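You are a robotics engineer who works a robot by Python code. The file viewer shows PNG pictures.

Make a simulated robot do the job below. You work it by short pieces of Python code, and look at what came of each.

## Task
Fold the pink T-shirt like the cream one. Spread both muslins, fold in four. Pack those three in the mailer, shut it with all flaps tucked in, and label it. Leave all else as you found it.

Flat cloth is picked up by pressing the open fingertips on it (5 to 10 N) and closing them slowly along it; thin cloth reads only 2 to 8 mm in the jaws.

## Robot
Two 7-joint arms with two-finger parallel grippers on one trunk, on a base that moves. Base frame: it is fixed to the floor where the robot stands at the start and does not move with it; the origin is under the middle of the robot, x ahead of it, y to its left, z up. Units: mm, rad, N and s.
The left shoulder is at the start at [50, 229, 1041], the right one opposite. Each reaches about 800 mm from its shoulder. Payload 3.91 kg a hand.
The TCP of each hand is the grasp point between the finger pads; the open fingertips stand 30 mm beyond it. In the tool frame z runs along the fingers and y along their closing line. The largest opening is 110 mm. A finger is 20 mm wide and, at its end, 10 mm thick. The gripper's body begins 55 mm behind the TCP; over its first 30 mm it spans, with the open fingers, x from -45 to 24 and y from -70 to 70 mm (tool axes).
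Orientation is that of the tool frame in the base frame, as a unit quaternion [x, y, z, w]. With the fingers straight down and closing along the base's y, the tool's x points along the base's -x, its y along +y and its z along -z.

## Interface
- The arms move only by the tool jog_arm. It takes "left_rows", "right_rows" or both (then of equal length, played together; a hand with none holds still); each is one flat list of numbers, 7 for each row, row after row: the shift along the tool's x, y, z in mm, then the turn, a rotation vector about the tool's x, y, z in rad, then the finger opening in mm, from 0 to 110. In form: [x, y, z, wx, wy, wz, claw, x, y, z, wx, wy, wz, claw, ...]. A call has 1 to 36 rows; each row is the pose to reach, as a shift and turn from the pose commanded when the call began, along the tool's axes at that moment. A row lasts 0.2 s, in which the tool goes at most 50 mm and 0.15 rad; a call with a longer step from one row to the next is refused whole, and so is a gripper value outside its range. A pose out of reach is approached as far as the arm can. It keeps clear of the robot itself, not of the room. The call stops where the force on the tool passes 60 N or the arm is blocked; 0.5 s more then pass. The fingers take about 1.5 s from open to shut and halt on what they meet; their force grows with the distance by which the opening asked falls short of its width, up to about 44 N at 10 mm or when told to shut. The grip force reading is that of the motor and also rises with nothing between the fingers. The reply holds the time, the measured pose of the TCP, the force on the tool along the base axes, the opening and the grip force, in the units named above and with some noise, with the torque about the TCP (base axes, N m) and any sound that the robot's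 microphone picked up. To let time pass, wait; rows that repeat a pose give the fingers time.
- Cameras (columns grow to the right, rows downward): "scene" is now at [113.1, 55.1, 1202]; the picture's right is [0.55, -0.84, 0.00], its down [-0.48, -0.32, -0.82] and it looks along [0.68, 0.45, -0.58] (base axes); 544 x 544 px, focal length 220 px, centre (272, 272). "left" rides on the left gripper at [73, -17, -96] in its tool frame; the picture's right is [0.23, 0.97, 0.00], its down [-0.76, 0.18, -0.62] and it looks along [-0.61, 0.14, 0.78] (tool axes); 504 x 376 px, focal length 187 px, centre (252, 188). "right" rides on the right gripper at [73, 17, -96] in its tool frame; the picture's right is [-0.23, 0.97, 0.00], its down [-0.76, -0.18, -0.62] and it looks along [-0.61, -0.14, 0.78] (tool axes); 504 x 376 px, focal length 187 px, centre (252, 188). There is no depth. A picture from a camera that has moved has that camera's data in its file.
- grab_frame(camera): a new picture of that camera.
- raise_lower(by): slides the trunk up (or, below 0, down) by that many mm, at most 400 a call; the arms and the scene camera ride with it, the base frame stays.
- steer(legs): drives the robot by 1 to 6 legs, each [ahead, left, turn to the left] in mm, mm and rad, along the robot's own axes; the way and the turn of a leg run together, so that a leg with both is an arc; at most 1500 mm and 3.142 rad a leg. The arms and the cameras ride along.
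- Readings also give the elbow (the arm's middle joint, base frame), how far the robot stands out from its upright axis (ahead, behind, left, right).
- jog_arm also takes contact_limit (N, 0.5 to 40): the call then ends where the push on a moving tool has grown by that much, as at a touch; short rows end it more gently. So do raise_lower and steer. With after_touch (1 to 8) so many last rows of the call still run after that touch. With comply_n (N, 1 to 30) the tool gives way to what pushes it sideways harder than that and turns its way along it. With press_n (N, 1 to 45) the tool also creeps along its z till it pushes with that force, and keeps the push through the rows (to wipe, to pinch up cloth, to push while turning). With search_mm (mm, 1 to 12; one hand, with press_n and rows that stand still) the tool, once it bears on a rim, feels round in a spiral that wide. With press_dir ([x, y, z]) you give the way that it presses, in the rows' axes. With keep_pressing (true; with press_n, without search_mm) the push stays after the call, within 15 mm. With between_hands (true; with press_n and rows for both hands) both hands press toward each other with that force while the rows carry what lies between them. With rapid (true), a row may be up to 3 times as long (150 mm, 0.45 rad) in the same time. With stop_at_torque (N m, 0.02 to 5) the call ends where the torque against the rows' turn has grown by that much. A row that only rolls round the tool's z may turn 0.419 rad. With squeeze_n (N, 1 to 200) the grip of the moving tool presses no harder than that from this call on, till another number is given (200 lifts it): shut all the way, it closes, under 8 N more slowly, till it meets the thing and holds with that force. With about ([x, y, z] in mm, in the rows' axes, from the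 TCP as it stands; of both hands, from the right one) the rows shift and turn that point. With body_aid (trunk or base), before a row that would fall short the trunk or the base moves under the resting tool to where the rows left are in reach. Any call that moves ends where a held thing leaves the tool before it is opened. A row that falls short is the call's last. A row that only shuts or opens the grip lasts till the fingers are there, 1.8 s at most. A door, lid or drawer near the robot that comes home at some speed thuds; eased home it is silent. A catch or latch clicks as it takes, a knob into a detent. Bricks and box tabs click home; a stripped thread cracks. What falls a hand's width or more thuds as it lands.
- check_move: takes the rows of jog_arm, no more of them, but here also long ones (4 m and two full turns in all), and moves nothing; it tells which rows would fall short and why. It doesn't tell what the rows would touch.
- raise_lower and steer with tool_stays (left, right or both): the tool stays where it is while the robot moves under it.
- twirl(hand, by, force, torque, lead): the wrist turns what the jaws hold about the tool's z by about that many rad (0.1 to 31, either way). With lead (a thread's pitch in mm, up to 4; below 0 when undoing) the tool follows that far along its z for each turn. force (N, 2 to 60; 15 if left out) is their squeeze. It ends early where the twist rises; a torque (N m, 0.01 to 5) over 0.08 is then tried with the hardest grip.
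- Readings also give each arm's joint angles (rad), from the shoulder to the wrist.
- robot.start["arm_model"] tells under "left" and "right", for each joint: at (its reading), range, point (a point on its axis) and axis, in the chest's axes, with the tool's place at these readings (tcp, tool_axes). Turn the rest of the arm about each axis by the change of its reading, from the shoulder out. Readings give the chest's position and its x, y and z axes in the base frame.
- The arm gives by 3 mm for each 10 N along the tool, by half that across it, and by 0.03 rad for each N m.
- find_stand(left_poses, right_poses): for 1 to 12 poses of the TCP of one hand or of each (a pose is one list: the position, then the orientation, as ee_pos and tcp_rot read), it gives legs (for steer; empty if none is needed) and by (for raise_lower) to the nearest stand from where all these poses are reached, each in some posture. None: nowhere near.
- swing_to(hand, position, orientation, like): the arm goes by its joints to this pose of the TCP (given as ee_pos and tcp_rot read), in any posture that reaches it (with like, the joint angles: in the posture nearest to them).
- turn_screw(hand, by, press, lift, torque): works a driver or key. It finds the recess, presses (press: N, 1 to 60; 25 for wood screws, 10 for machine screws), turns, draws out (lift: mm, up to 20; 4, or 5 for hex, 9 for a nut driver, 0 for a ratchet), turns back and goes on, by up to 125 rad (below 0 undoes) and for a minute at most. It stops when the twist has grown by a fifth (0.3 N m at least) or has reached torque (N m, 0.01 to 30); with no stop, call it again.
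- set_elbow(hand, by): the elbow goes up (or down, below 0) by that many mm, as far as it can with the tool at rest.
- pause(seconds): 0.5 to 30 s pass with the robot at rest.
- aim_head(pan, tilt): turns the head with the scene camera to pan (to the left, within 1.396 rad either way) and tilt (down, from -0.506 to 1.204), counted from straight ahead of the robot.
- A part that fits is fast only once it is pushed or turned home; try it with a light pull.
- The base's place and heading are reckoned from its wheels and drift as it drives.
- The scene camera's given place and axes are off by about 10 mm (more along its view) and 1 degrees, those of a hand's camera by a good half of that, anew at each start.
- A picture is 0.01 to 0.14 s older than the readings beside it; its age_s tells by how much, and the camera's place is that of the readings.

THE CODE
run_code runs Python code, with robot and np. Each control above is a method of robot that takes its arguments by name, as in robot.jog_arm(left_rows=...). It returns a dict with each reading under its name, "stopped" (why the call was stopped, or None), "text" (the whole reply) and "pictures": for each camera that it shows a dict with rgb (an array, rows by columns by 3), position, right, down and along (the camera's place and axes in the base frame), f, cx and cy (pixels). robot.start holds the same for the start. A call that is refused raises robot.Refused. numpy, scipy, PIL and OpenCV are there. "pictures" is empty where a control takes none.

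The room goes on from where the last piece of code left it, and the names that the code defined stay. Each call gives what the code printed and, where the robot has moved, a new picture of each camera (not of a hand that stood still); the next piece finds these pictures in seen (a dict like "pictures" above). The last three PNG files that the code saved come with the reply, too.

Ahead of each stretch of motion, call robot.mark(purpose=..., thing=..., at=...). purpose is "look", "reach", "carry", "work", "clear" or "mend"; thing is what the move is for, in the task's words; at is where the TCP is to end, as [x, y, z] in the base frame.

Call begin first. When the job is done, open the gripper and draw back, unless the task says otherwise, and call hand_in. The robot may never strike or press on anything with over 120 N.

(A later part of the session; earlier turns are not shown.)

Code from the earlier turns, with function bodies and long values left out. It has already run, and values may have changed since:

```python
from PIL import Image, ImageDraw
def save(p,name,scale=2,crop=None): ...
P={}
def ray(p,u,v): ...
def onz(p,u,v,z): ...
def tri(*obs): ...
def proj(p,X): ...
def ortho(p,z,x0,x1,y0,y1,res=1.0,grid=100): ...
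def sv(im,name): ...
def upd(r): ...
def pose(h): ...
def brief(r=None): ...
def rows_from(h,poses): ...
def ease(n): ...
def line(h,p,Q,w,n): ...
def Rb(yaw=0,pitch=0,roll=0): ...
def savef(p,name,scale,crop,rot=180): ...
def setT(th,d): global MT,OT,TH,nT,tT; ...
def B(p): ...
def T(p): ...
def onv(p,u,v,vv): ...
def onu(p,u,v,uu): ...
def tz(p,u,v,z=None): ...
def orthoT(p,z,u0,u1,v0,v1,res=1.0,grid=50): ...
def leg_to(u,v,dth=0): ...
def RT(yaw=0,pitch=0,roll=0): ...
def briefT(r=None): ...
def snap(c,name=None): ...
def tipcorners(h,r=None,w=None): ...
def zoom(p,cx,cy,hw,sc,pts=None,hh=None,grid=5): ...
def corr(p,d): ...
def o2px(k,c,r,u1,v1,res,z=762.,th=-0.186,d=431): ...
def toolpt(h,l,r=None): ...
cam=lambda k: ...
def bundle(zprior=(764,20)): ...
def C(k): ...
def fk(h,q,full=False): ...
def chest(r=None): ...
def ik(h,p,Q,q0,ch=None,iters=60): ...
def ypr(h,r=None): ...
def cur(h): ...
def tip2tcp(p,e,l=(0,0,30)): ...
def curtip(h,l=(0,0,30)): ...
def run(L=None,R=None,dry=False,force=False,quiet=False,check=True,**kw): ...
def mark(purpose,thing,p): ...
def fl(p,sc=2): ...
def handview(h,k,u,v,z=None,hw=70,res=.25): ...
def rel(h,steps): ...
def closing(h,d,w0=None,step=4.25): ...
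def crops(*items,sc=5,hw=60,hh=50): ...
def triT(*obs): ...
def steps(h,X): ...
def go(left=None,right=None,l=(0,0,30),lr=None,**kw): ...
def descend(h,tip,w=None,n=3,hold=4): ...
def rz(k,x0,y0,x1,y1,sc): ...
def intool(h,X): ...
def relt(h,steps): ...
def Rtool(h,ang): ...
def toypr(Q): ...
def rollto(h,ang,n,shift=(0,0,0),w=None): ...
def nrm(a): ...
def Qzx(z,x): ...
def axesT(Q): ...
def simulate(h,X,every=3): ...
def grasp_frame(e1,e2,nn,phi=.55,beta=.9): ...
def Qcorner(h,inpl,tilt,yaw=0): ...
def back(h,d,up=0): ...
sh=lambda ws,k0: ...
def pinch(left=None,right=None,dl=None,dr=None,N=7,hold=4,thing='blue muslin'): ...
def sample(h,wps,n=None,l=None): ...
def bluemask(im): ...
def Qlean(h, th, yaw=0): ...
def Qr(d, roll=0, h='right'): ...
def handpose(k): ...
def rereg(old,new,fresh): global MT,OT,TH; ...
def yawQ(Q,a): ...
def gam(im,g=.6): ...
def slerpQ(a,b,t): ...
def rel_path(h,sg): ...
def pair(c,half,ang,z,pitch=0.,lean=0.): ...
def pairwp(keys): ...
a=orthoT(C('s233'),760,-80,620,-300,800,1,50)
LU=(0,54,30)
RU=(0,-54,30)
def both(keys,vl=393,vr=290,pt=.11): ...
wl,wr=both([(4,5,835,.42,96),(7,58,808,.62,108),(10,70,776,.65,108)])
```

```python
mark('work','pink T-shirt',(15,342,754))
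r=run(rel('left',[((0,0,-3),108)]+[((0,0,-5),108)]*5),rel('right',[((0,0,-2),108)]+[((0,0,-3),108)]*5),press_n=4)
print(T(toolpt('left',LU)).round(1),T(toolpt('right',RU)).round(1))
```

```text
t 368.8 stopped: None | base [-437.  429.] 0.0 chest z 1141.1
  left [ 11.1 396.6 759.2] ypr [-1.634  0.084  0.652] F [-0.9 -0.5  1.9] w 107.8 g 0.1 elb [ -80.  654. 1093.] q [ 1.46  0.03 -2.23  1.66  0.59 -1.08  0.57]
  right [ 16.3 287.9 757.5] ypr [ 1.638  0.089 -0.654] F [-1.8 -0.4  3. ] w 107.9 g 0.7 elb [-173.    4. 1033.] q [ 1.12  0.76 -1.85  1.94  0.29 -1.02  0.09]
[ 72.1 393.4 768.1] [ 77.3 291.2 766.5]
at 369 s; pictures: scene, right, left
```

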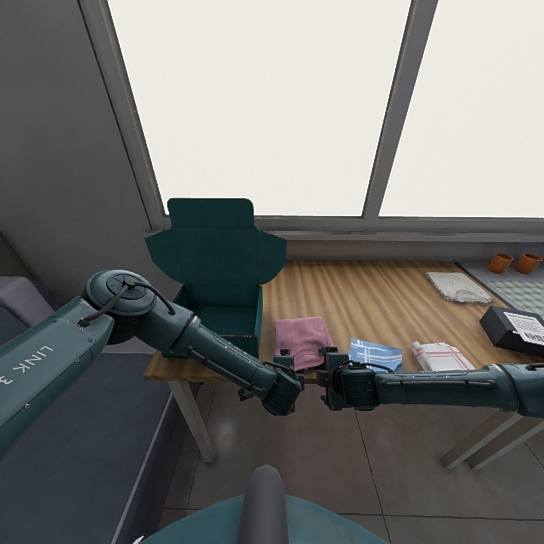

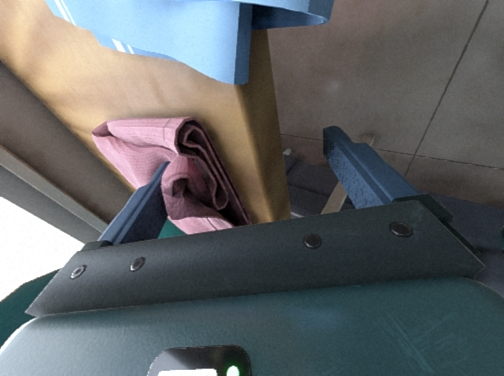

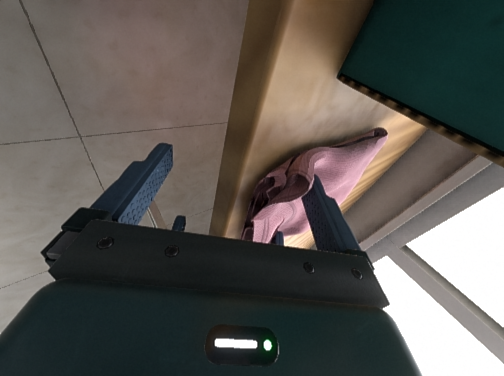

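```python
mark('work','pink T-shirt',(-47,342,756))
e_=ease(7)
run(rel('left',[((0,0,-2),108),((-1,0,-3.2),108)]+[((-1-57*t,0,-3.2),108) for t in e_]),rel('right',[((0,0,-.5),108),((-1,0,-.7),108)]+[((-1-62*t,0,-.7),108) for t in e_]))
print(T(toolpt('left',LU)).round(1),T(toolpt('right',RU)).round(1))
snap('scene','s235'); snap('left','l235'); snap('right','r235')
sv(np.hstack([rz('l235',150,80,400,260,4),rz('r235',100,80,350,260,4)]),'b.png'); sv(zoom(P['s235'],305,355,50,9),'a.png')
```

```text
t 370.9 stopped: None | base [-437.  429.] 0.0 chest z 1142.0
  left [-47.1 397.  756.6] ypr [-1.636  0.084  0.657] F [-0.2 -0.6  3.3] w 108.0 g 1.1 elb [ -83.  648. 1082.] q [ 1.42  0.01 -2.25  1.81  0.52 -1.23  0.69]
  right [-45.4 288.2 758.2] ypr [ 1.639  0.09  -0.658] F [ 0.8 -0.   3. ] w 108.1 g 1.3 elb [-195.  -10. 1021.] q [ 1.03  0.82 -1.87  2.13  0.14 -1.15  0.17]
[ 13.9 393.8 765.8] [ 15.5 291.5 767.5]
at 371 s; pictures: scene, right, left, b.png, a.png
```

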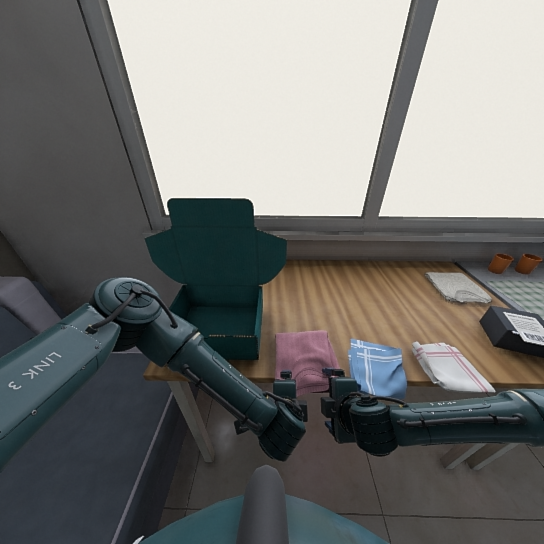

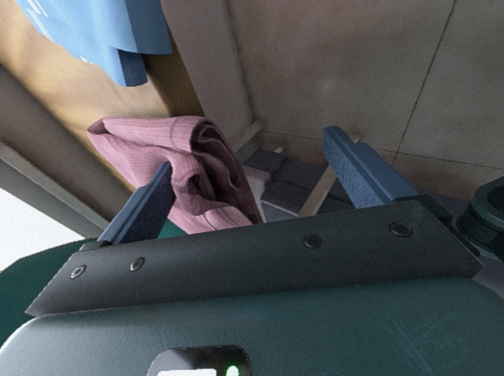

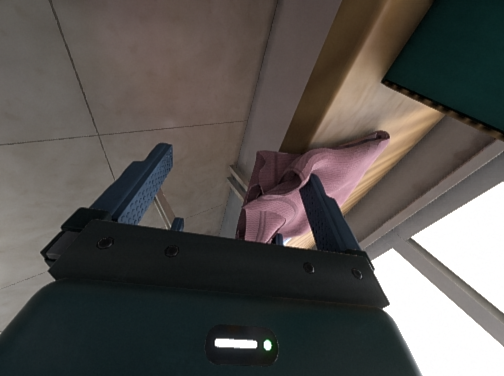

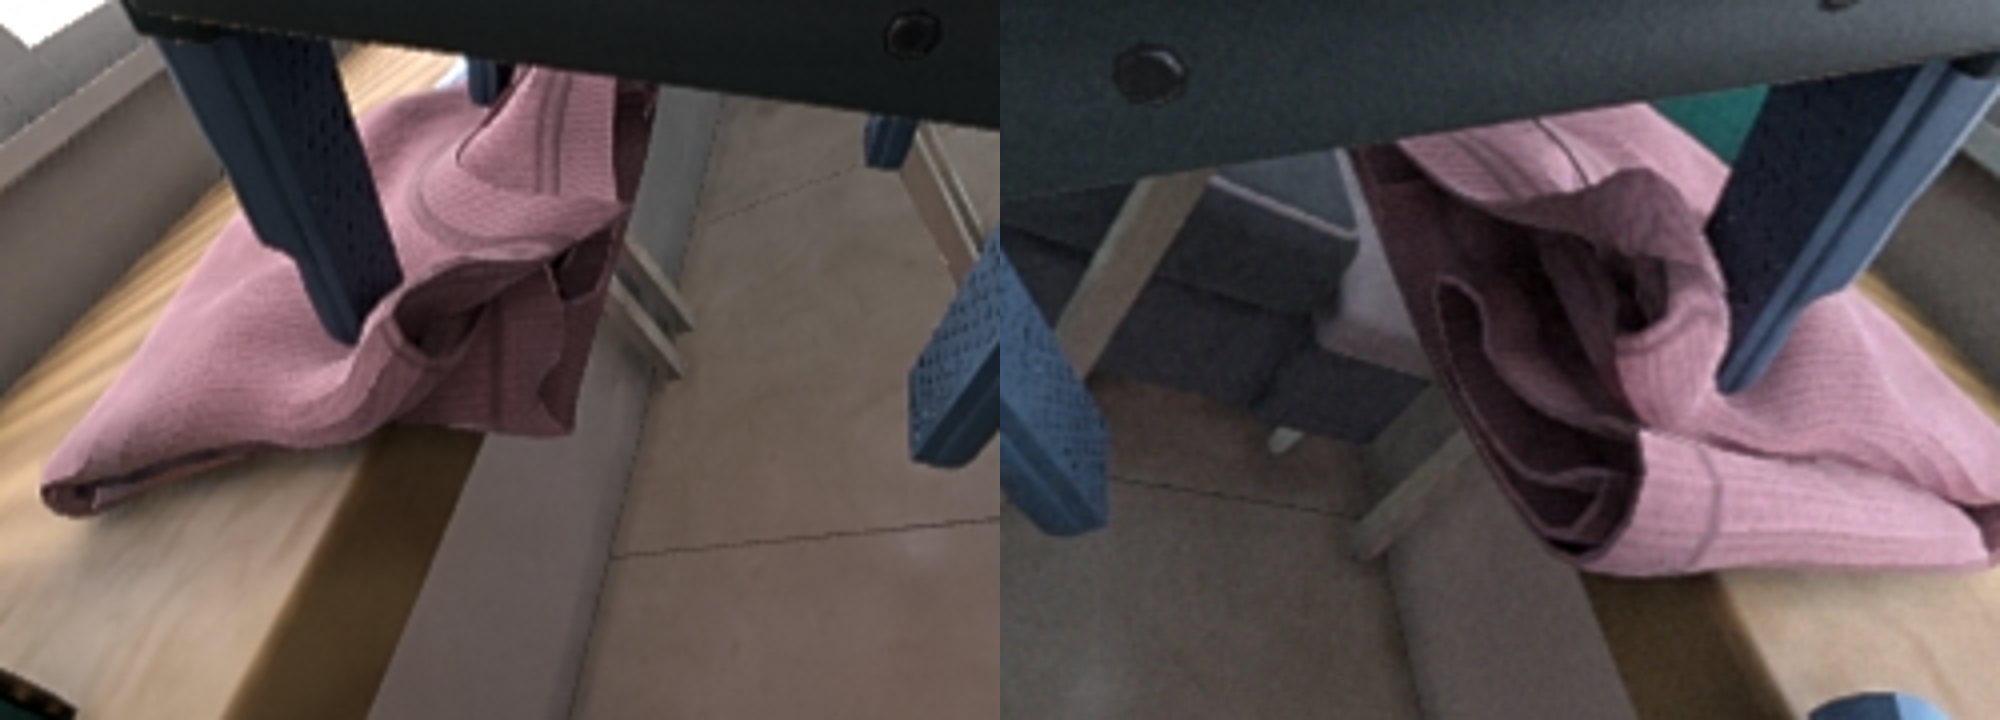

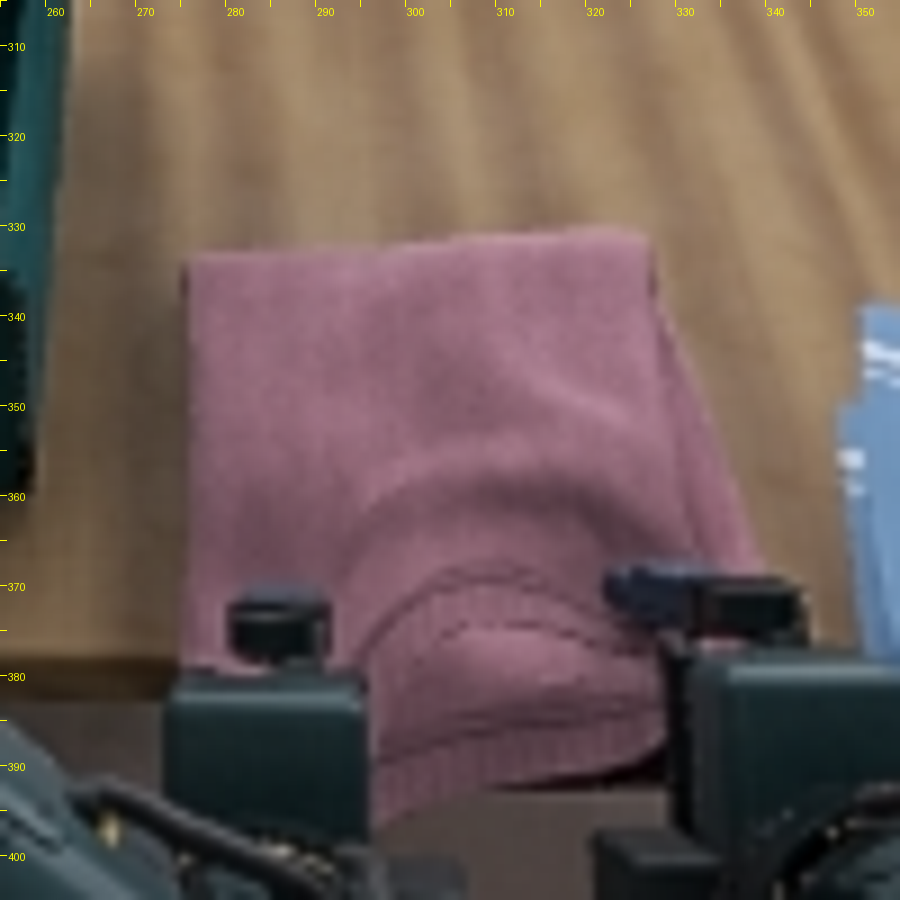

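```python
print(curtip('left'),curtip('right'))
keys=[(2,-24,748,.74,104),(5,-11,756,1.05,84),(7,-6,758,1.2,62),(9,-4,762,1.22,36),(11,-3,765,1.22,10),(12,-3,766,1.22,0),(13.2,-3,768,1.22,0)]
wl=[(k,(u,392,z),Qcorner('left',.11,ln),w) for k,u,z,ln,w in keys]; wr=[(k,(u,291,z),Qcorner('right',.11,ln),w) for k,u,z,ln,w in keys]
X=sample('left',wl,l=(0,0,30))
print([tuple(T(p+Q.apply([0,-w/2,30]))[[0,2]].round().astype(int).tolist()) for p,Q,w in X]); print([tuple(T(p+Q.apply([0,w/2,30]))[[0,2]].round().astype(int).tolist()) for p,Q,w in X])
go(wl,wr,dry=True); simulate('left',X,every=4)
```

```text
[-28.92003381 393.81383175 732.92692827] [-27.27698377 291.54007903 734.5635719 ]
[(-69, 705), (-62, 713), (-53, 716), (-42, 717), (-32, 720), (-23, 724), (-17, 729), (-13, 737), (-10, 745), (-7, 753), (-5, 760), (-3, 766), (-3, 768)]
[(15, 773), (14, 783), (13, 787), (12, 791), (10, 792), (7, 790), (5, 787), (4, 783), (2, 779), (1, 774), (-1, 770), (-3, 766), (-3, 768)]
left max step 7.7 0.117
right max step 6.7 0.117
every row is in reach
l 4 tcp [-39. 395. 772.] err 0 0.0 q [ 1.38 -0.07 -2.34  1.82  0.28 -1.47  0.83] elb [ -88.  625. 1071.] wr [-192.  416.  882.]
l 8 tcp [-33. 395. 770.] err 0 0.0 q [ 1.3  -0.16 -2.46  1.71  0.09 -1.67  0.91] elb [ -99.  600. 1047.] wr [-210.  416.  836.]
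l 12 tcp [-31. 395. 776.] err 0 0.0 q [ 1.32 -0.16 -2.45  1.72  0.09 -1.68  0.9 ] elb [ -97.  601. 1051.] wr [-208.  416.  841.]
l 13 tcp [-31. 395. 778.] err 0 0.0 q [ 1.32 -0.15 -2.45  1.73  0.1  -1.68  0.9 ] elb [ -97.  601. 1052.] wr [-208.  416.  843.]
at 372 s; pictures: scene
```

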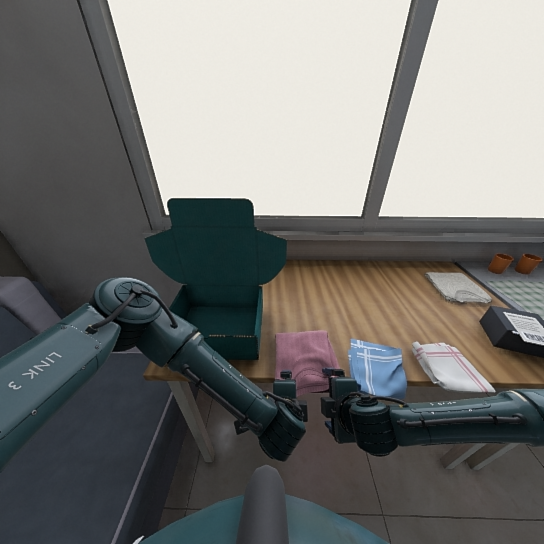

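```python
mark('reach','pink T-shirt',(-31,342,778))
go(wl,wr)
snap('scene','s236'); snap('left','l236'); snap('right','r236')
sv(np.hstack([rz('l236',150,80,400,260,4),rz('r236',100,80,350,260,4)]),'b.png'); sv(zoom(P['s236'],305,360,50,9),'a.png')
```

```text
t 374.6 stopped: None | base [-437.  429.] 0.0 chest z 1140.7
  left [-30.2 394.7 777.4] ypr [-1.675  0.043  1.218] F [-1.3 -1.1  2.5] w 6.3 g 11.5 elb [-112.  656.  998.] q [ 1.13  0.03 -2.22  1.73 -0.16 -1.66  0.62]
  right [-31.5 288.1 776.5] ypr [ 1.672  0.036 -1.218] F [ 0.2 -0.5  1.6] w 8.2 g 34.5 elb [-212.    2.  981.] q [ 0.86  0.77 -1.95  2.04 -0.65 -1.36  0.42]
at 375 s; pictures: scene, right, left, b.png, a.png
```

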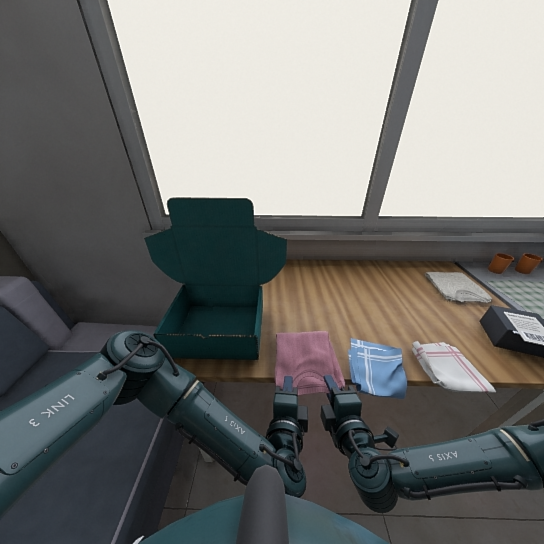

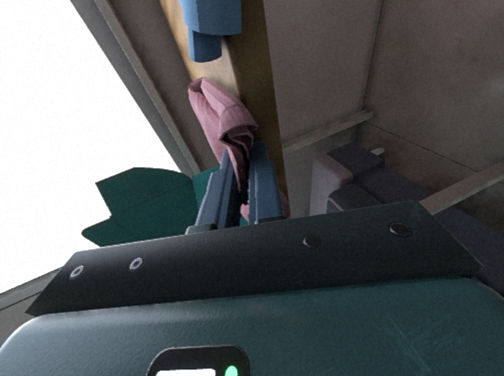

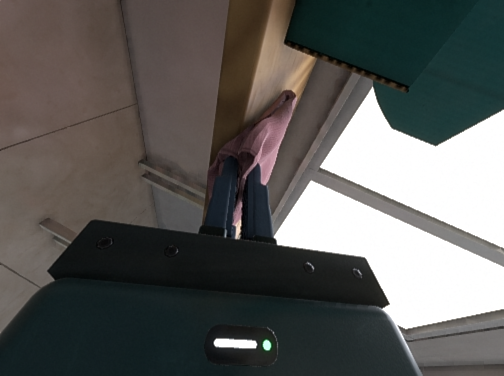

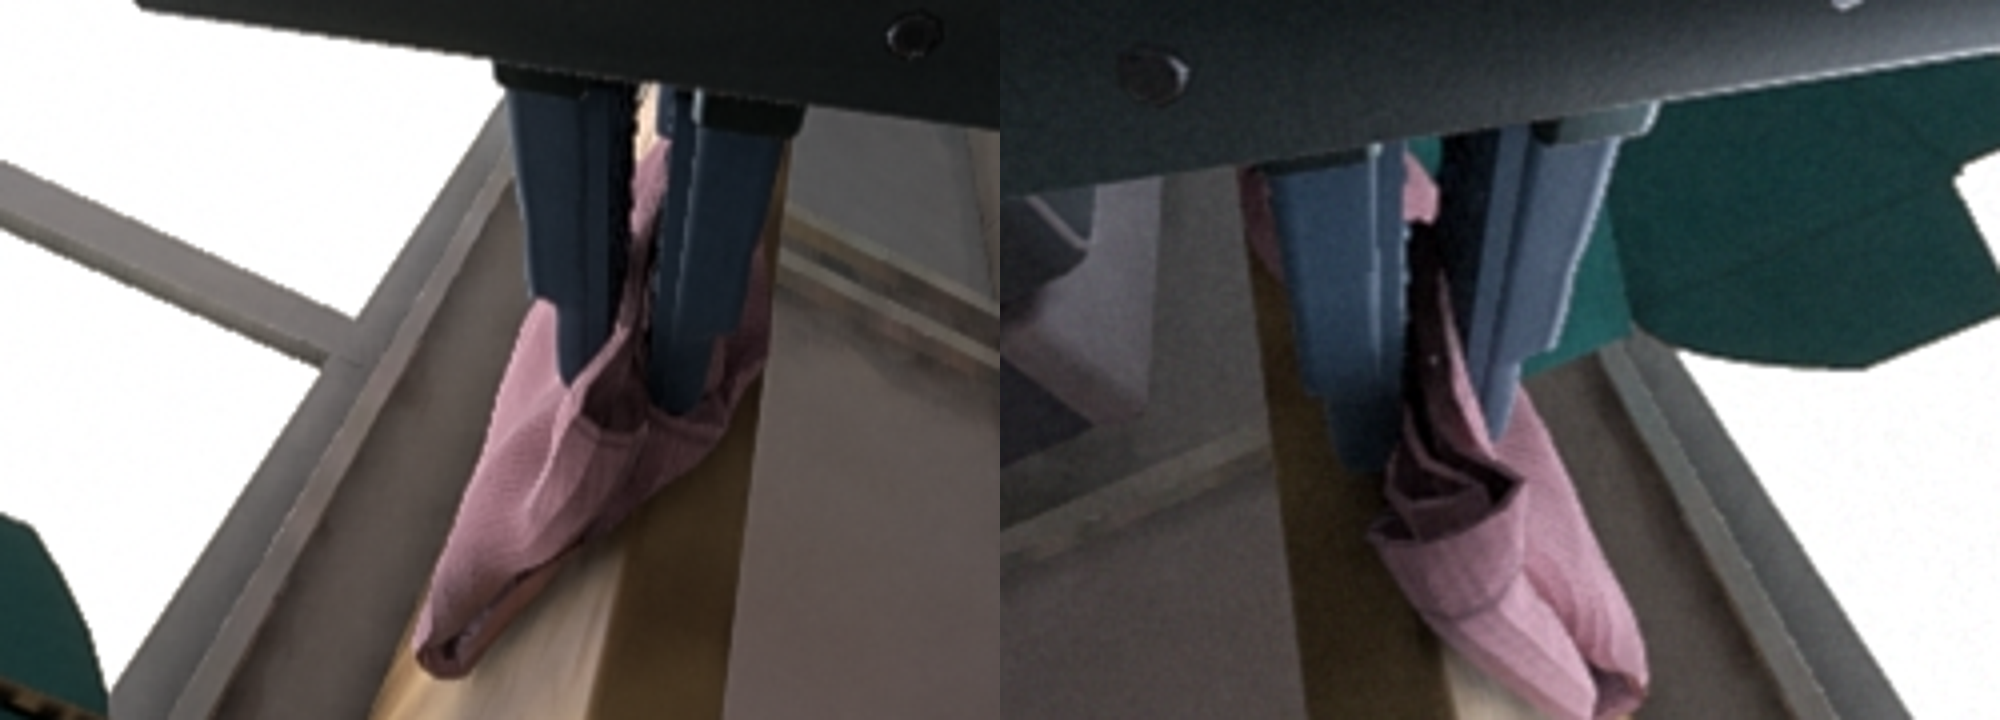

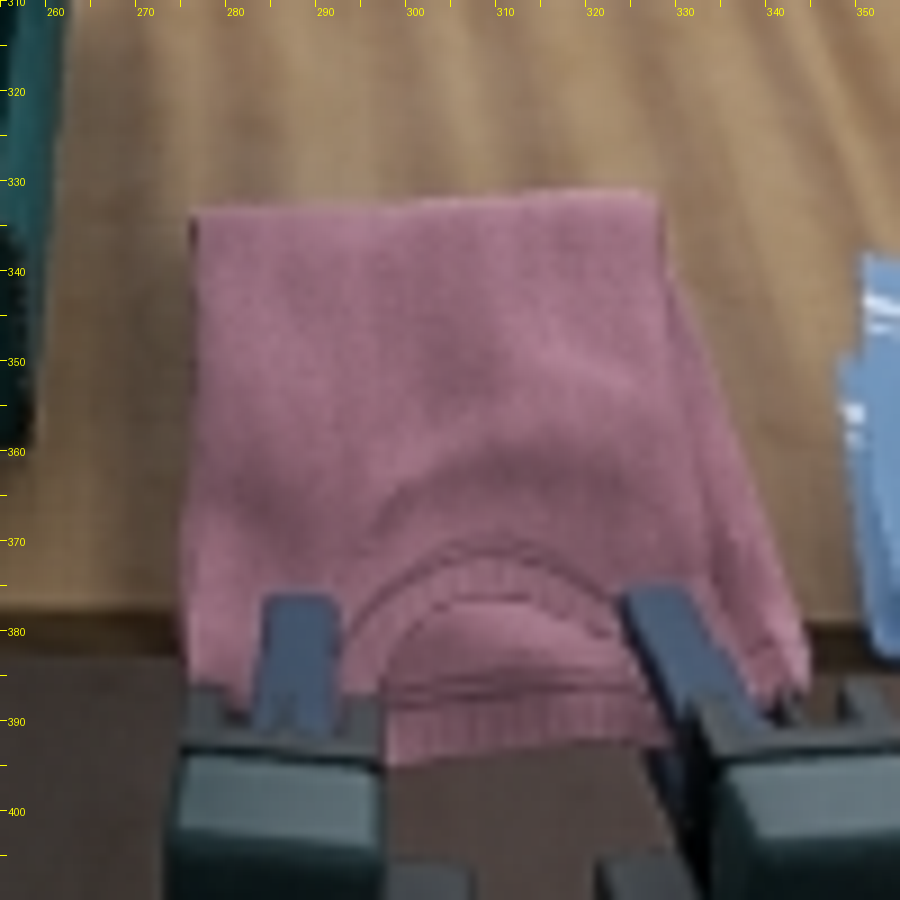

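```python
def avg(c,name,n=6):
    ps=[robot.grab_frame(camera=c) for _ in range(n)]
    p=dict(ps[-1]['pictures'][c]); p['rgb']=np.mean([q['pictures'][c]['rgb'].astype(float) for q in ps],0).round().astype(np.uint8); P[name]=p; return ps[-1]
r=avg('left','l237'); avg('right','r237')
print({k:r[k] for k in r if 'grip' in k})
sv(gam(rz('l237',190,110,290,240,8),.5),'a.png'); sv(gam(rz('r237',200,100,310,235,8),.5),'b.png')
```

```text
{}
at 375 s; pictures: a.png, b.png
```

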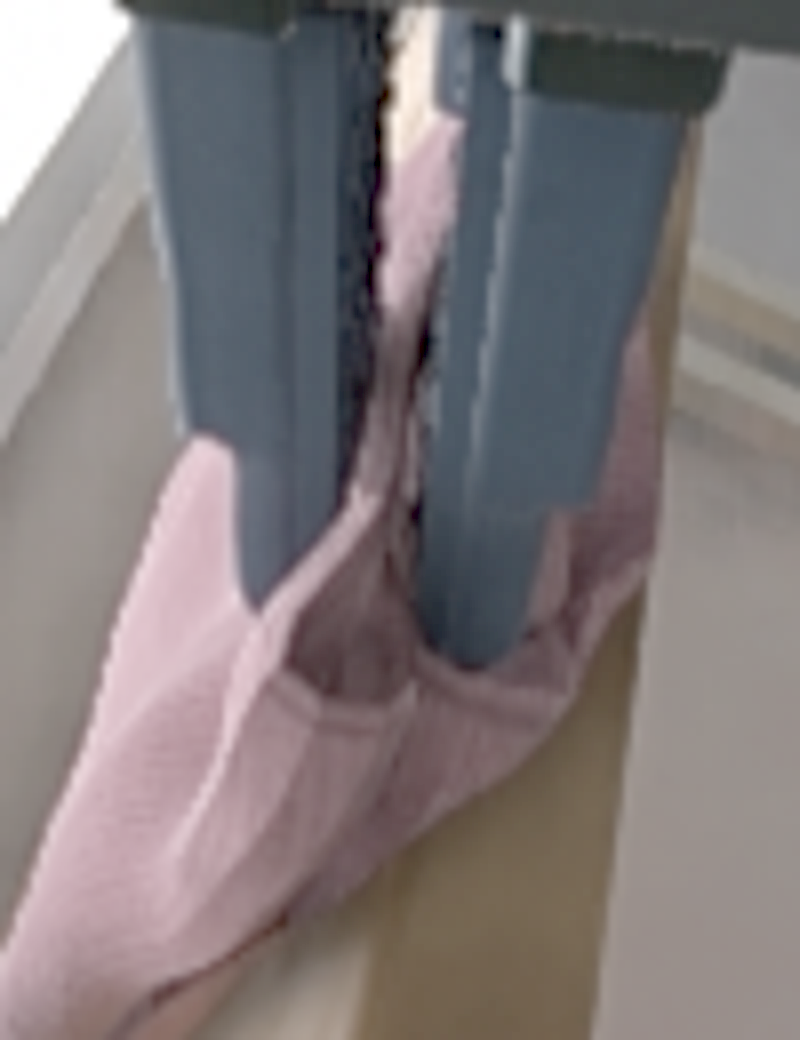

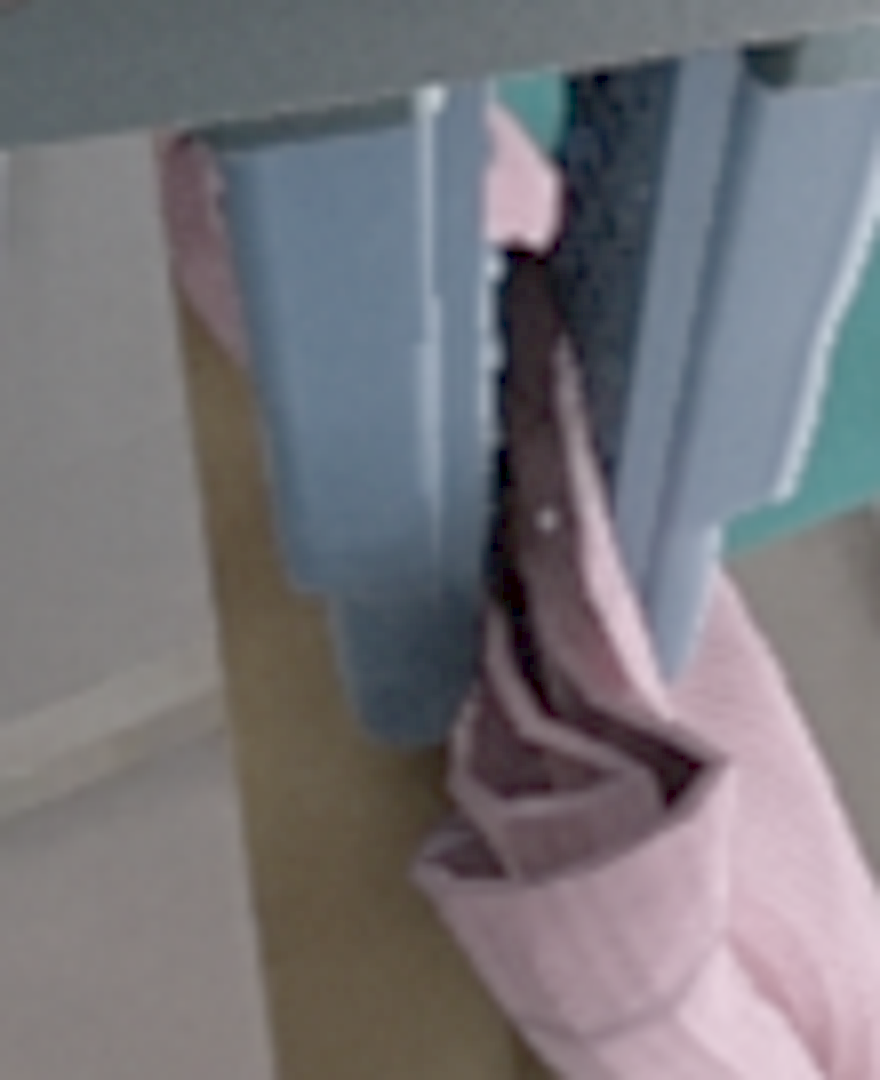

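```python
for vv in (405,415): print('before',onv(C('l235'),256.3,151.3,vv).round())
for vv in (370,385,400,412): print(vv,onv(C('l237'),290-565/8,240-695/8,vv).round(),onv(C('l237'),290-655/8,240-560/8,vv).round(),onv(C('l237'),290-640/8,240-330/8,vv).round())
for vv in (310,330,350,370): print(vv,onv(C('r237'),310-175/8,235-280/8,vv).round(),onv(C('r237'),310-240/8,235-360/8,vv).round())
print(onv(C('r237'),310-412/8,235-868/8,252).round())
```

```text
before [-14. 405. 729.]
before [-25. 415. 740.]
370 [ 33. 370. 731.] [  3. 370. 736.] [-27. 370. 755.]
385 [ 13. 385. 740.] [-13. 385. 744.] [-38. 385. 760.]
400 [ -6. 400. 748.] [-28. 400. 752.] [-50. 400. 766.]
412 [-21. 412. 755.] [-40. 412. 758.] [-59. 412. 770.]
310 [-41. 310. 755.] [-30. 310. 755.]
330 [-25. 330. 748.] [-12. 330. 748.]
350 [-10. 350. 741.] [  6. 350. 741.]
370 [  6. 370. 734.] [ 24. 370. 734.]
[-43. 252. 764.]
at 375 s; pictures: none, as the robot has not moved
```

```python
mark('mend','pink T-shirt',(-45,394,750))
wl=[(2,(-13,392,767),Qcorner('left',.11,1.24),0),(4,(-15,392,762),Qcorner('left',.11,1.3),36),(7,(-16,392,748),Qcorner('left',.11,1.45),84)]
wr=[(2,(-13,291,767),Qcorner('right',.11,1.24),0),(4,(-13,291,766),Qcorner('right',.11,1.32),0),(7,(-13,291,765),Qcorner('right',.11,1.42),0)]
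go(wl,wr)
avg('left','l238',4); avg('right','r238',4); snap('scene','s238')
sv(gam(rz('l238',150,90,330,240,6),.55),'a.png'); sv(gam(rz('r238',200,100,310,235,8),.5),'b.png'); sv(zoom(P['s238'],305,370,50,9),'c.png')
```

```text
t 376.6 stopped: None | base [-437.  429.] 0.0 chest z 1140.9
  left [-46.1 394.9 751.4] ypr [-1.683  0.007  1.452] F [-1.2 -0.9  2.6] w 83.7 g 0.1 elb [-152.  654.  939.] q [ 0.9   0.03 -2.22  1.53 -0.53 -1.74  0.58]
  right [-43.2 287.5 769.2] ypr [ 1.678  0.018 -1.42 ] F [-0.7 -0.7  0.5] w 8.1 g 33.7 elb [-220.   13.  959.] q [ 0.77  0.72 -2.    1.92 -0.92 -1.47  0.52]
at 377 s; pictures: scene, right, left, a.png, b.png, c.png
```

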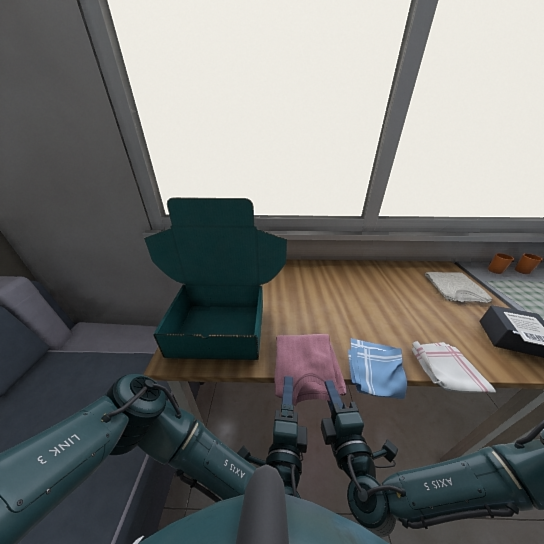

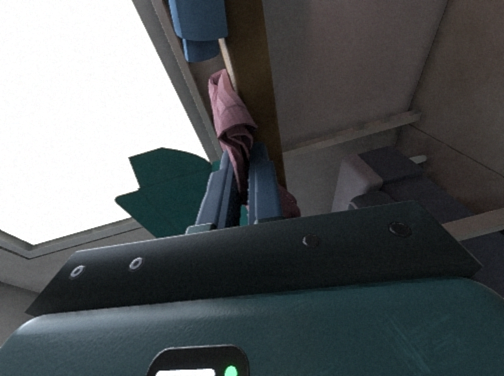

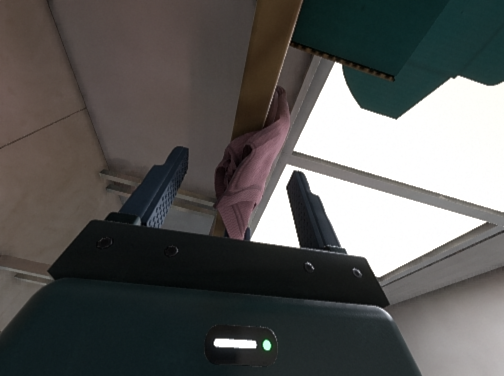

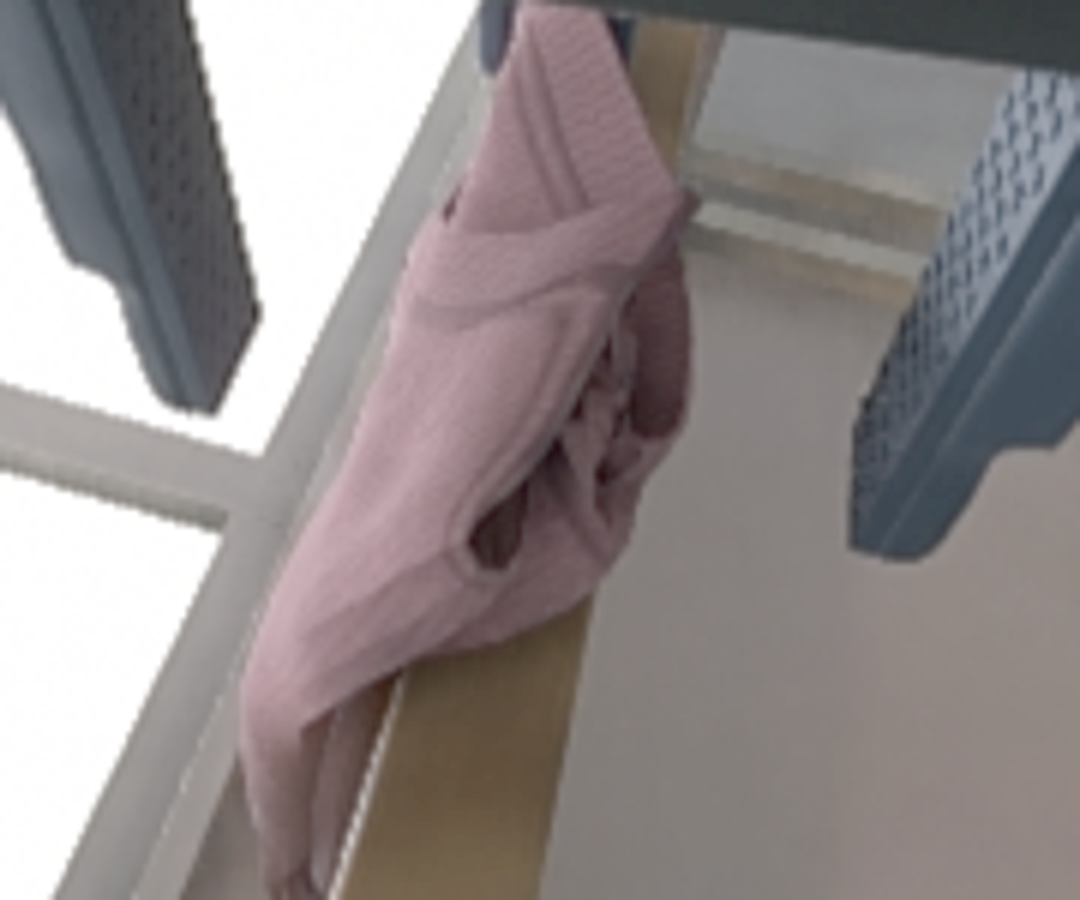

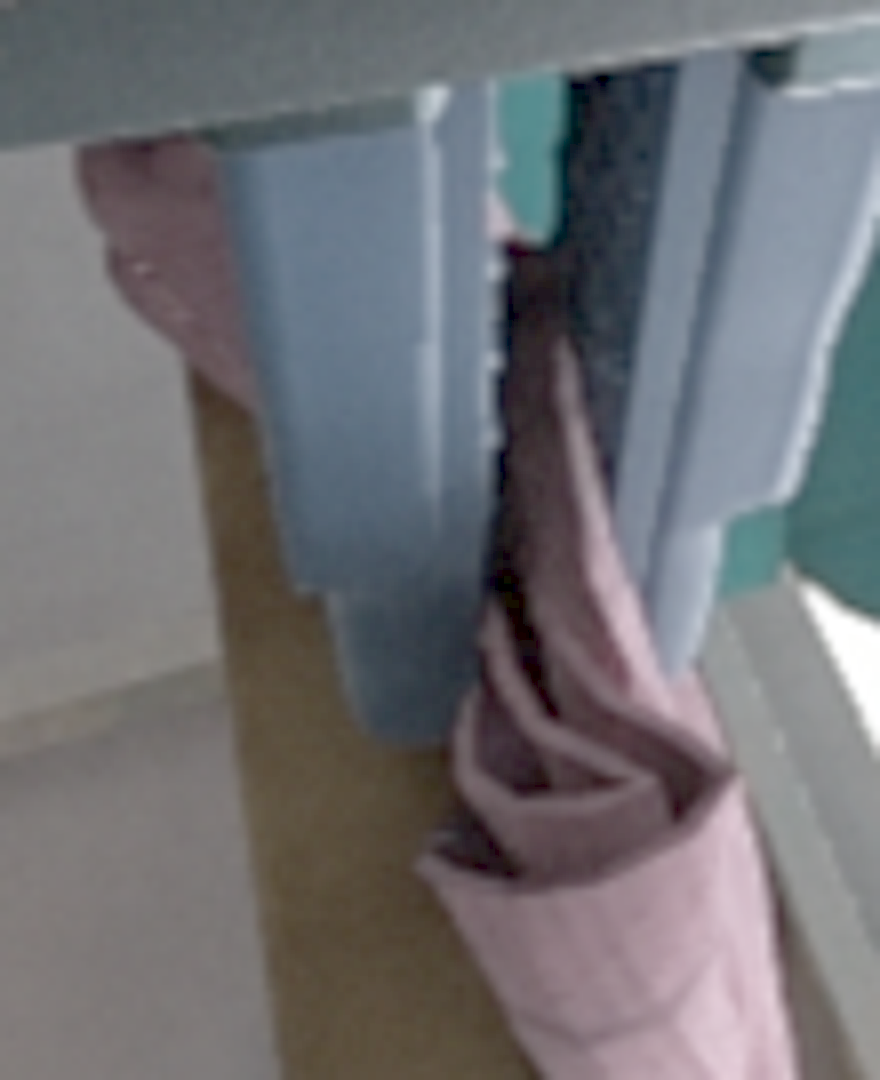

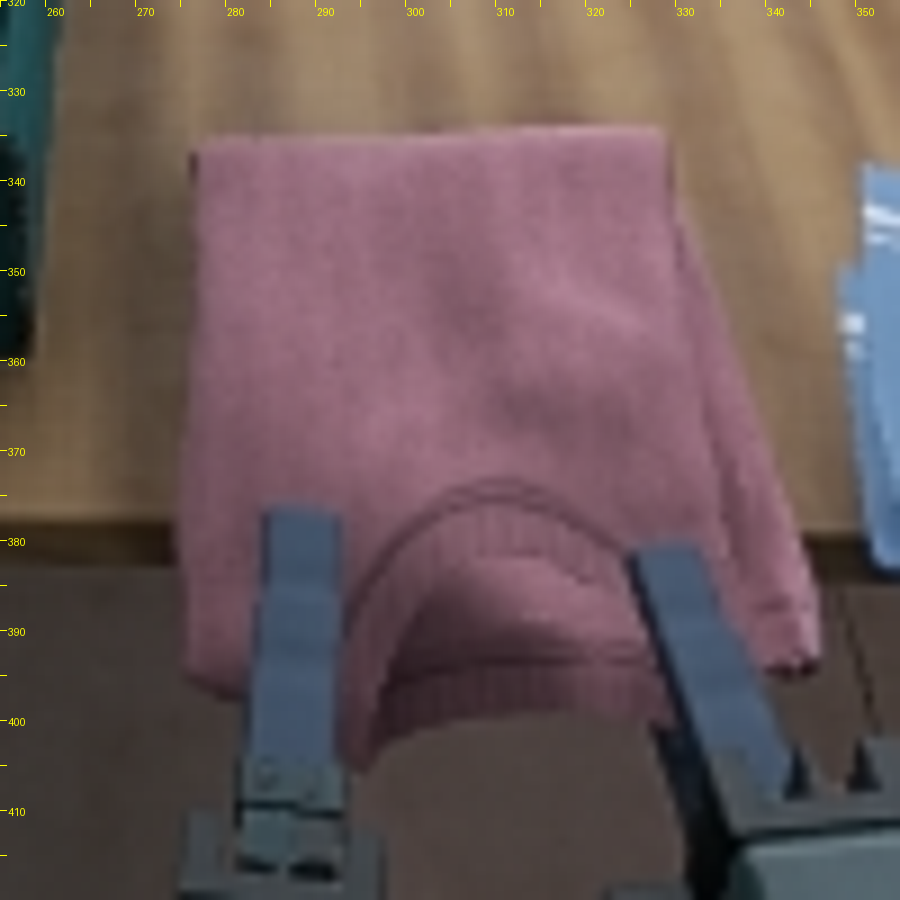

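```python
f=lambda x,y:(330-x/6,240-y/6)
for nm,px,vs in (('hem corner',f(610,565),(405,412)),('hem low',f(690,390),(350,370,390)),('hem low2',f(640,490),(385,400)),('collar',f(700,200),(375,385)),('shoulder',f(455,540),(425,432))):
    print(nm,[onv(C('l238'),*px,vv).round().tolist() for vv in vs])
print('edge top',[onv(C('l238'),*f(400,680),vv).round().tolist() for vv in (410,430)], onz(C('l238'),*f(400,680),758).round() if 0 else '')
print('edge low',tz(C('l238'),*f(590,600),734).round(),tz(C('l238'),*f(545,880),734).round(), 'top',tz(C('l235'),400-370/4,260-440/4,758).round(),tz(C('l235'),400-220/4,260-715/4,758).round())
print(T(toolpt('left',(0,-42,30))).round())
```

```text
hem corner [[-9.0, 405.0, 734.0], [-20.0, 412.0, 735.0]]
hem low [[14.0, 350.0, 722.0], [-8.0, 370.0, 726.0], [-30.0, 390.0, 730.0]]
hem low2 [[-0.0, 385.0, 730.0], [-20.0, 400.0, 733.0]]
collar [[-48.0, 375.0, 735.0], [-56.0, 385.0, 737.0]]
shoulder [[-37.0, 425.0, 754.0], [-48.0, 432.0, 754.0]]
edge top [[29.0, 410.0, 758.0], [-13.0, 430.0, 756.0]] 
edge low [  4. 403. 734.] [  1. 442. 734.] top [  9. 421. 758.] [ 11. 470. 758.]
[-21. 392. 706.]
at 377 s; pictures: none, as the robot has not moved
```

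```python
def lowwp(h,keys,v,pt=.11,yaw=0):
    out=[]
    for k,u,z,ln,w in keys:
        Q=Qcorner(h,pt,ln,yaw); up=Q.apply([0,1 if h=='left' else -1,0])@MT
        out.append((k,np.array([u,v,z])+up*w/2,Q,w))
    return out
wl=lowwp('left',[(2,0,712,1.5,80),(3.5,8,720,1.52,72),(5,6,728,1.52,64),(6.5,-3,734,1.5,56),(8,-13,744,1.48,48),(10,-20,757,1.45,40)],393)
mark('mend','pink T-shirt',(-48,395,780))
go(wl)
avg('left','l239',4); avg('right','r239',4)
sv(gam(rz('l239',170,100,320,240,7),.55),'a.png'); sv(gam(rz('r239',200,100,310,235,8),.5),'b.png')
```

```text
t 379.1 stopped: None | base [-437.  429.] 0.0 chest z 1140.8
  left [-46.7 396.9 780.3] ypr [-1.675  0.014  1.451] F [-1.4 -0.9  2.4] w 39.7 g 0.1 elb [-158.  678.  932.] q [ 0.87  0.11 -2.09  1.65 -0.62 -1.73  0.44]
  right [-43.  287.4 769.4] ypr [ 1.679  0.017 -1.417] F [-0.8 -0.6  0.7] w 8.1 g 33.8 elb [-220.   13.  959.] q [ 0.78  0.72 -2.    1.92 -0.92 -1.47  0.52]
at 379 s; pictures: scene, left, a.png, b.png
```

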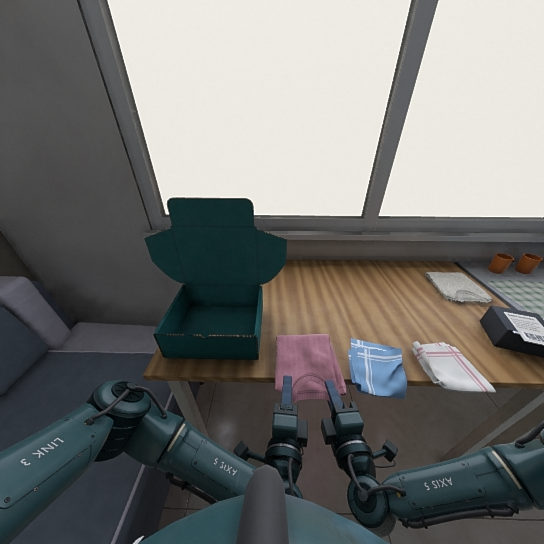

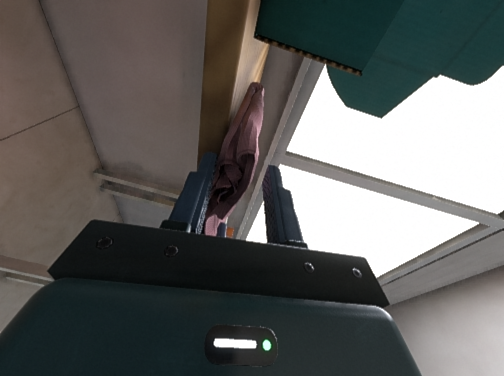

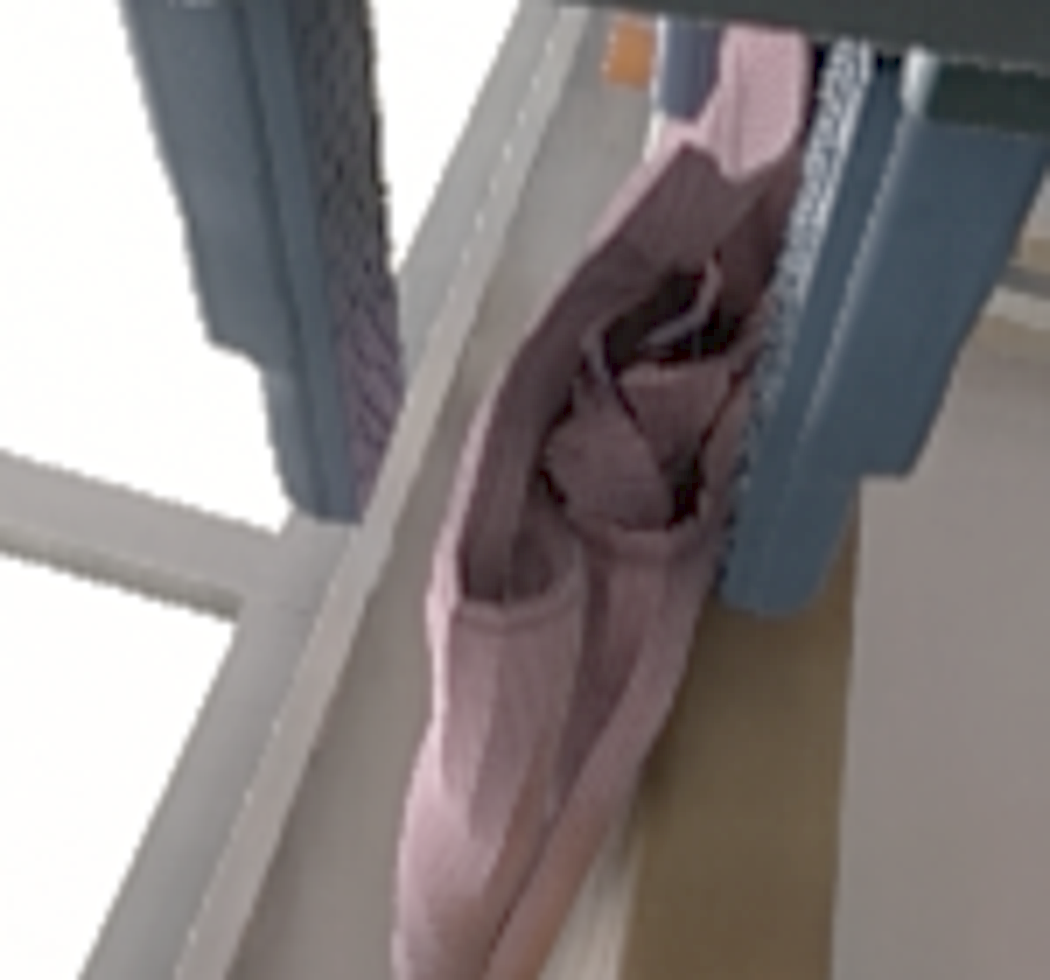

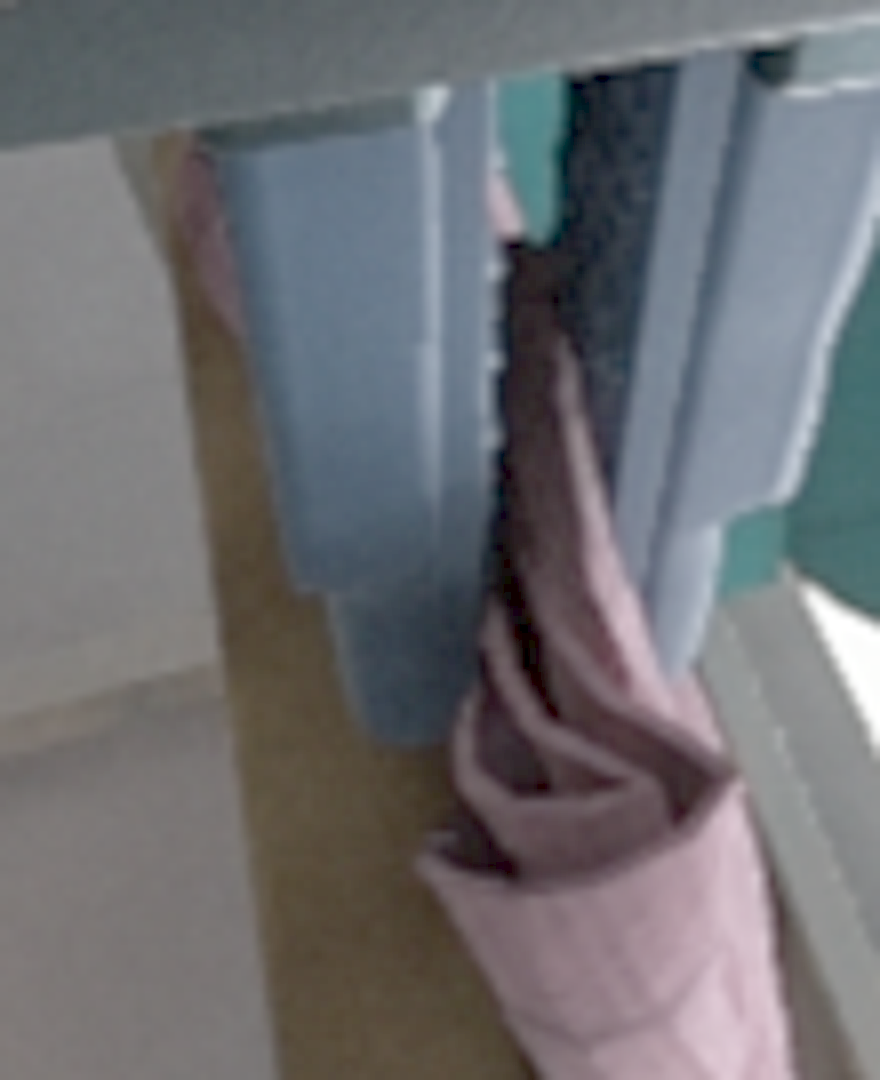

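```python
wl=lowwp('left',[(2,-17,760,1.44,20),(4,-15,762,1.42,0),(5.2,-14,765,1.42,0)],393)
go(wl,quiet=True)
mark('carry','pink T-shirt',(40,342,900))
keys=[(2,-10,778,1.38),(5,15,835,1.12),(8,50,885,.85)]
wl=[(k,(u,393,z),Qcorner('left',.11,ln),0) for k,u,z,ln in keys]; wr=[(k,(u,291,z),Qcorner('right',.11,ln),0) for k,u,z,ln in keys]
go(wl,wr)
snap('scene','s240'); snap('left','l240'); snap('right','r240')
sv(gam(np.hstack([rz('l240',130,0,380,240,4),rz('r240',120,0,370,240,4)]),.7),'b.png'); sv(zoom(P['s240'],305,345,50,9),'a.png')
```

```text
t 382.6 stopped: None | base [-437.  429.] 0.0 chest z 1140.2
  left [ 28.1 396.5 905.6] ypr [-1.648  0.073  0.856] F [-1.2 -0.8  1.5] w 6.4 g 26.6 elb [-106.  717. 1021.] q [ 1.17  0.24 -1.55  1.92  0.32 -1.57  0.02]
  right [ 26.9 287.4 904.5] ypr [ 1.659  0.072 -0.854] F [-0.3 -0.5 -0.8] w 8.0 g 33.8 elb [-181.  -23. 1080.] q [ 1.29  0.88 -1.69  2.25  0.35 -1.24  0.  ]
at 383 s; pictures: scene, right, left, b.png, a.png
```

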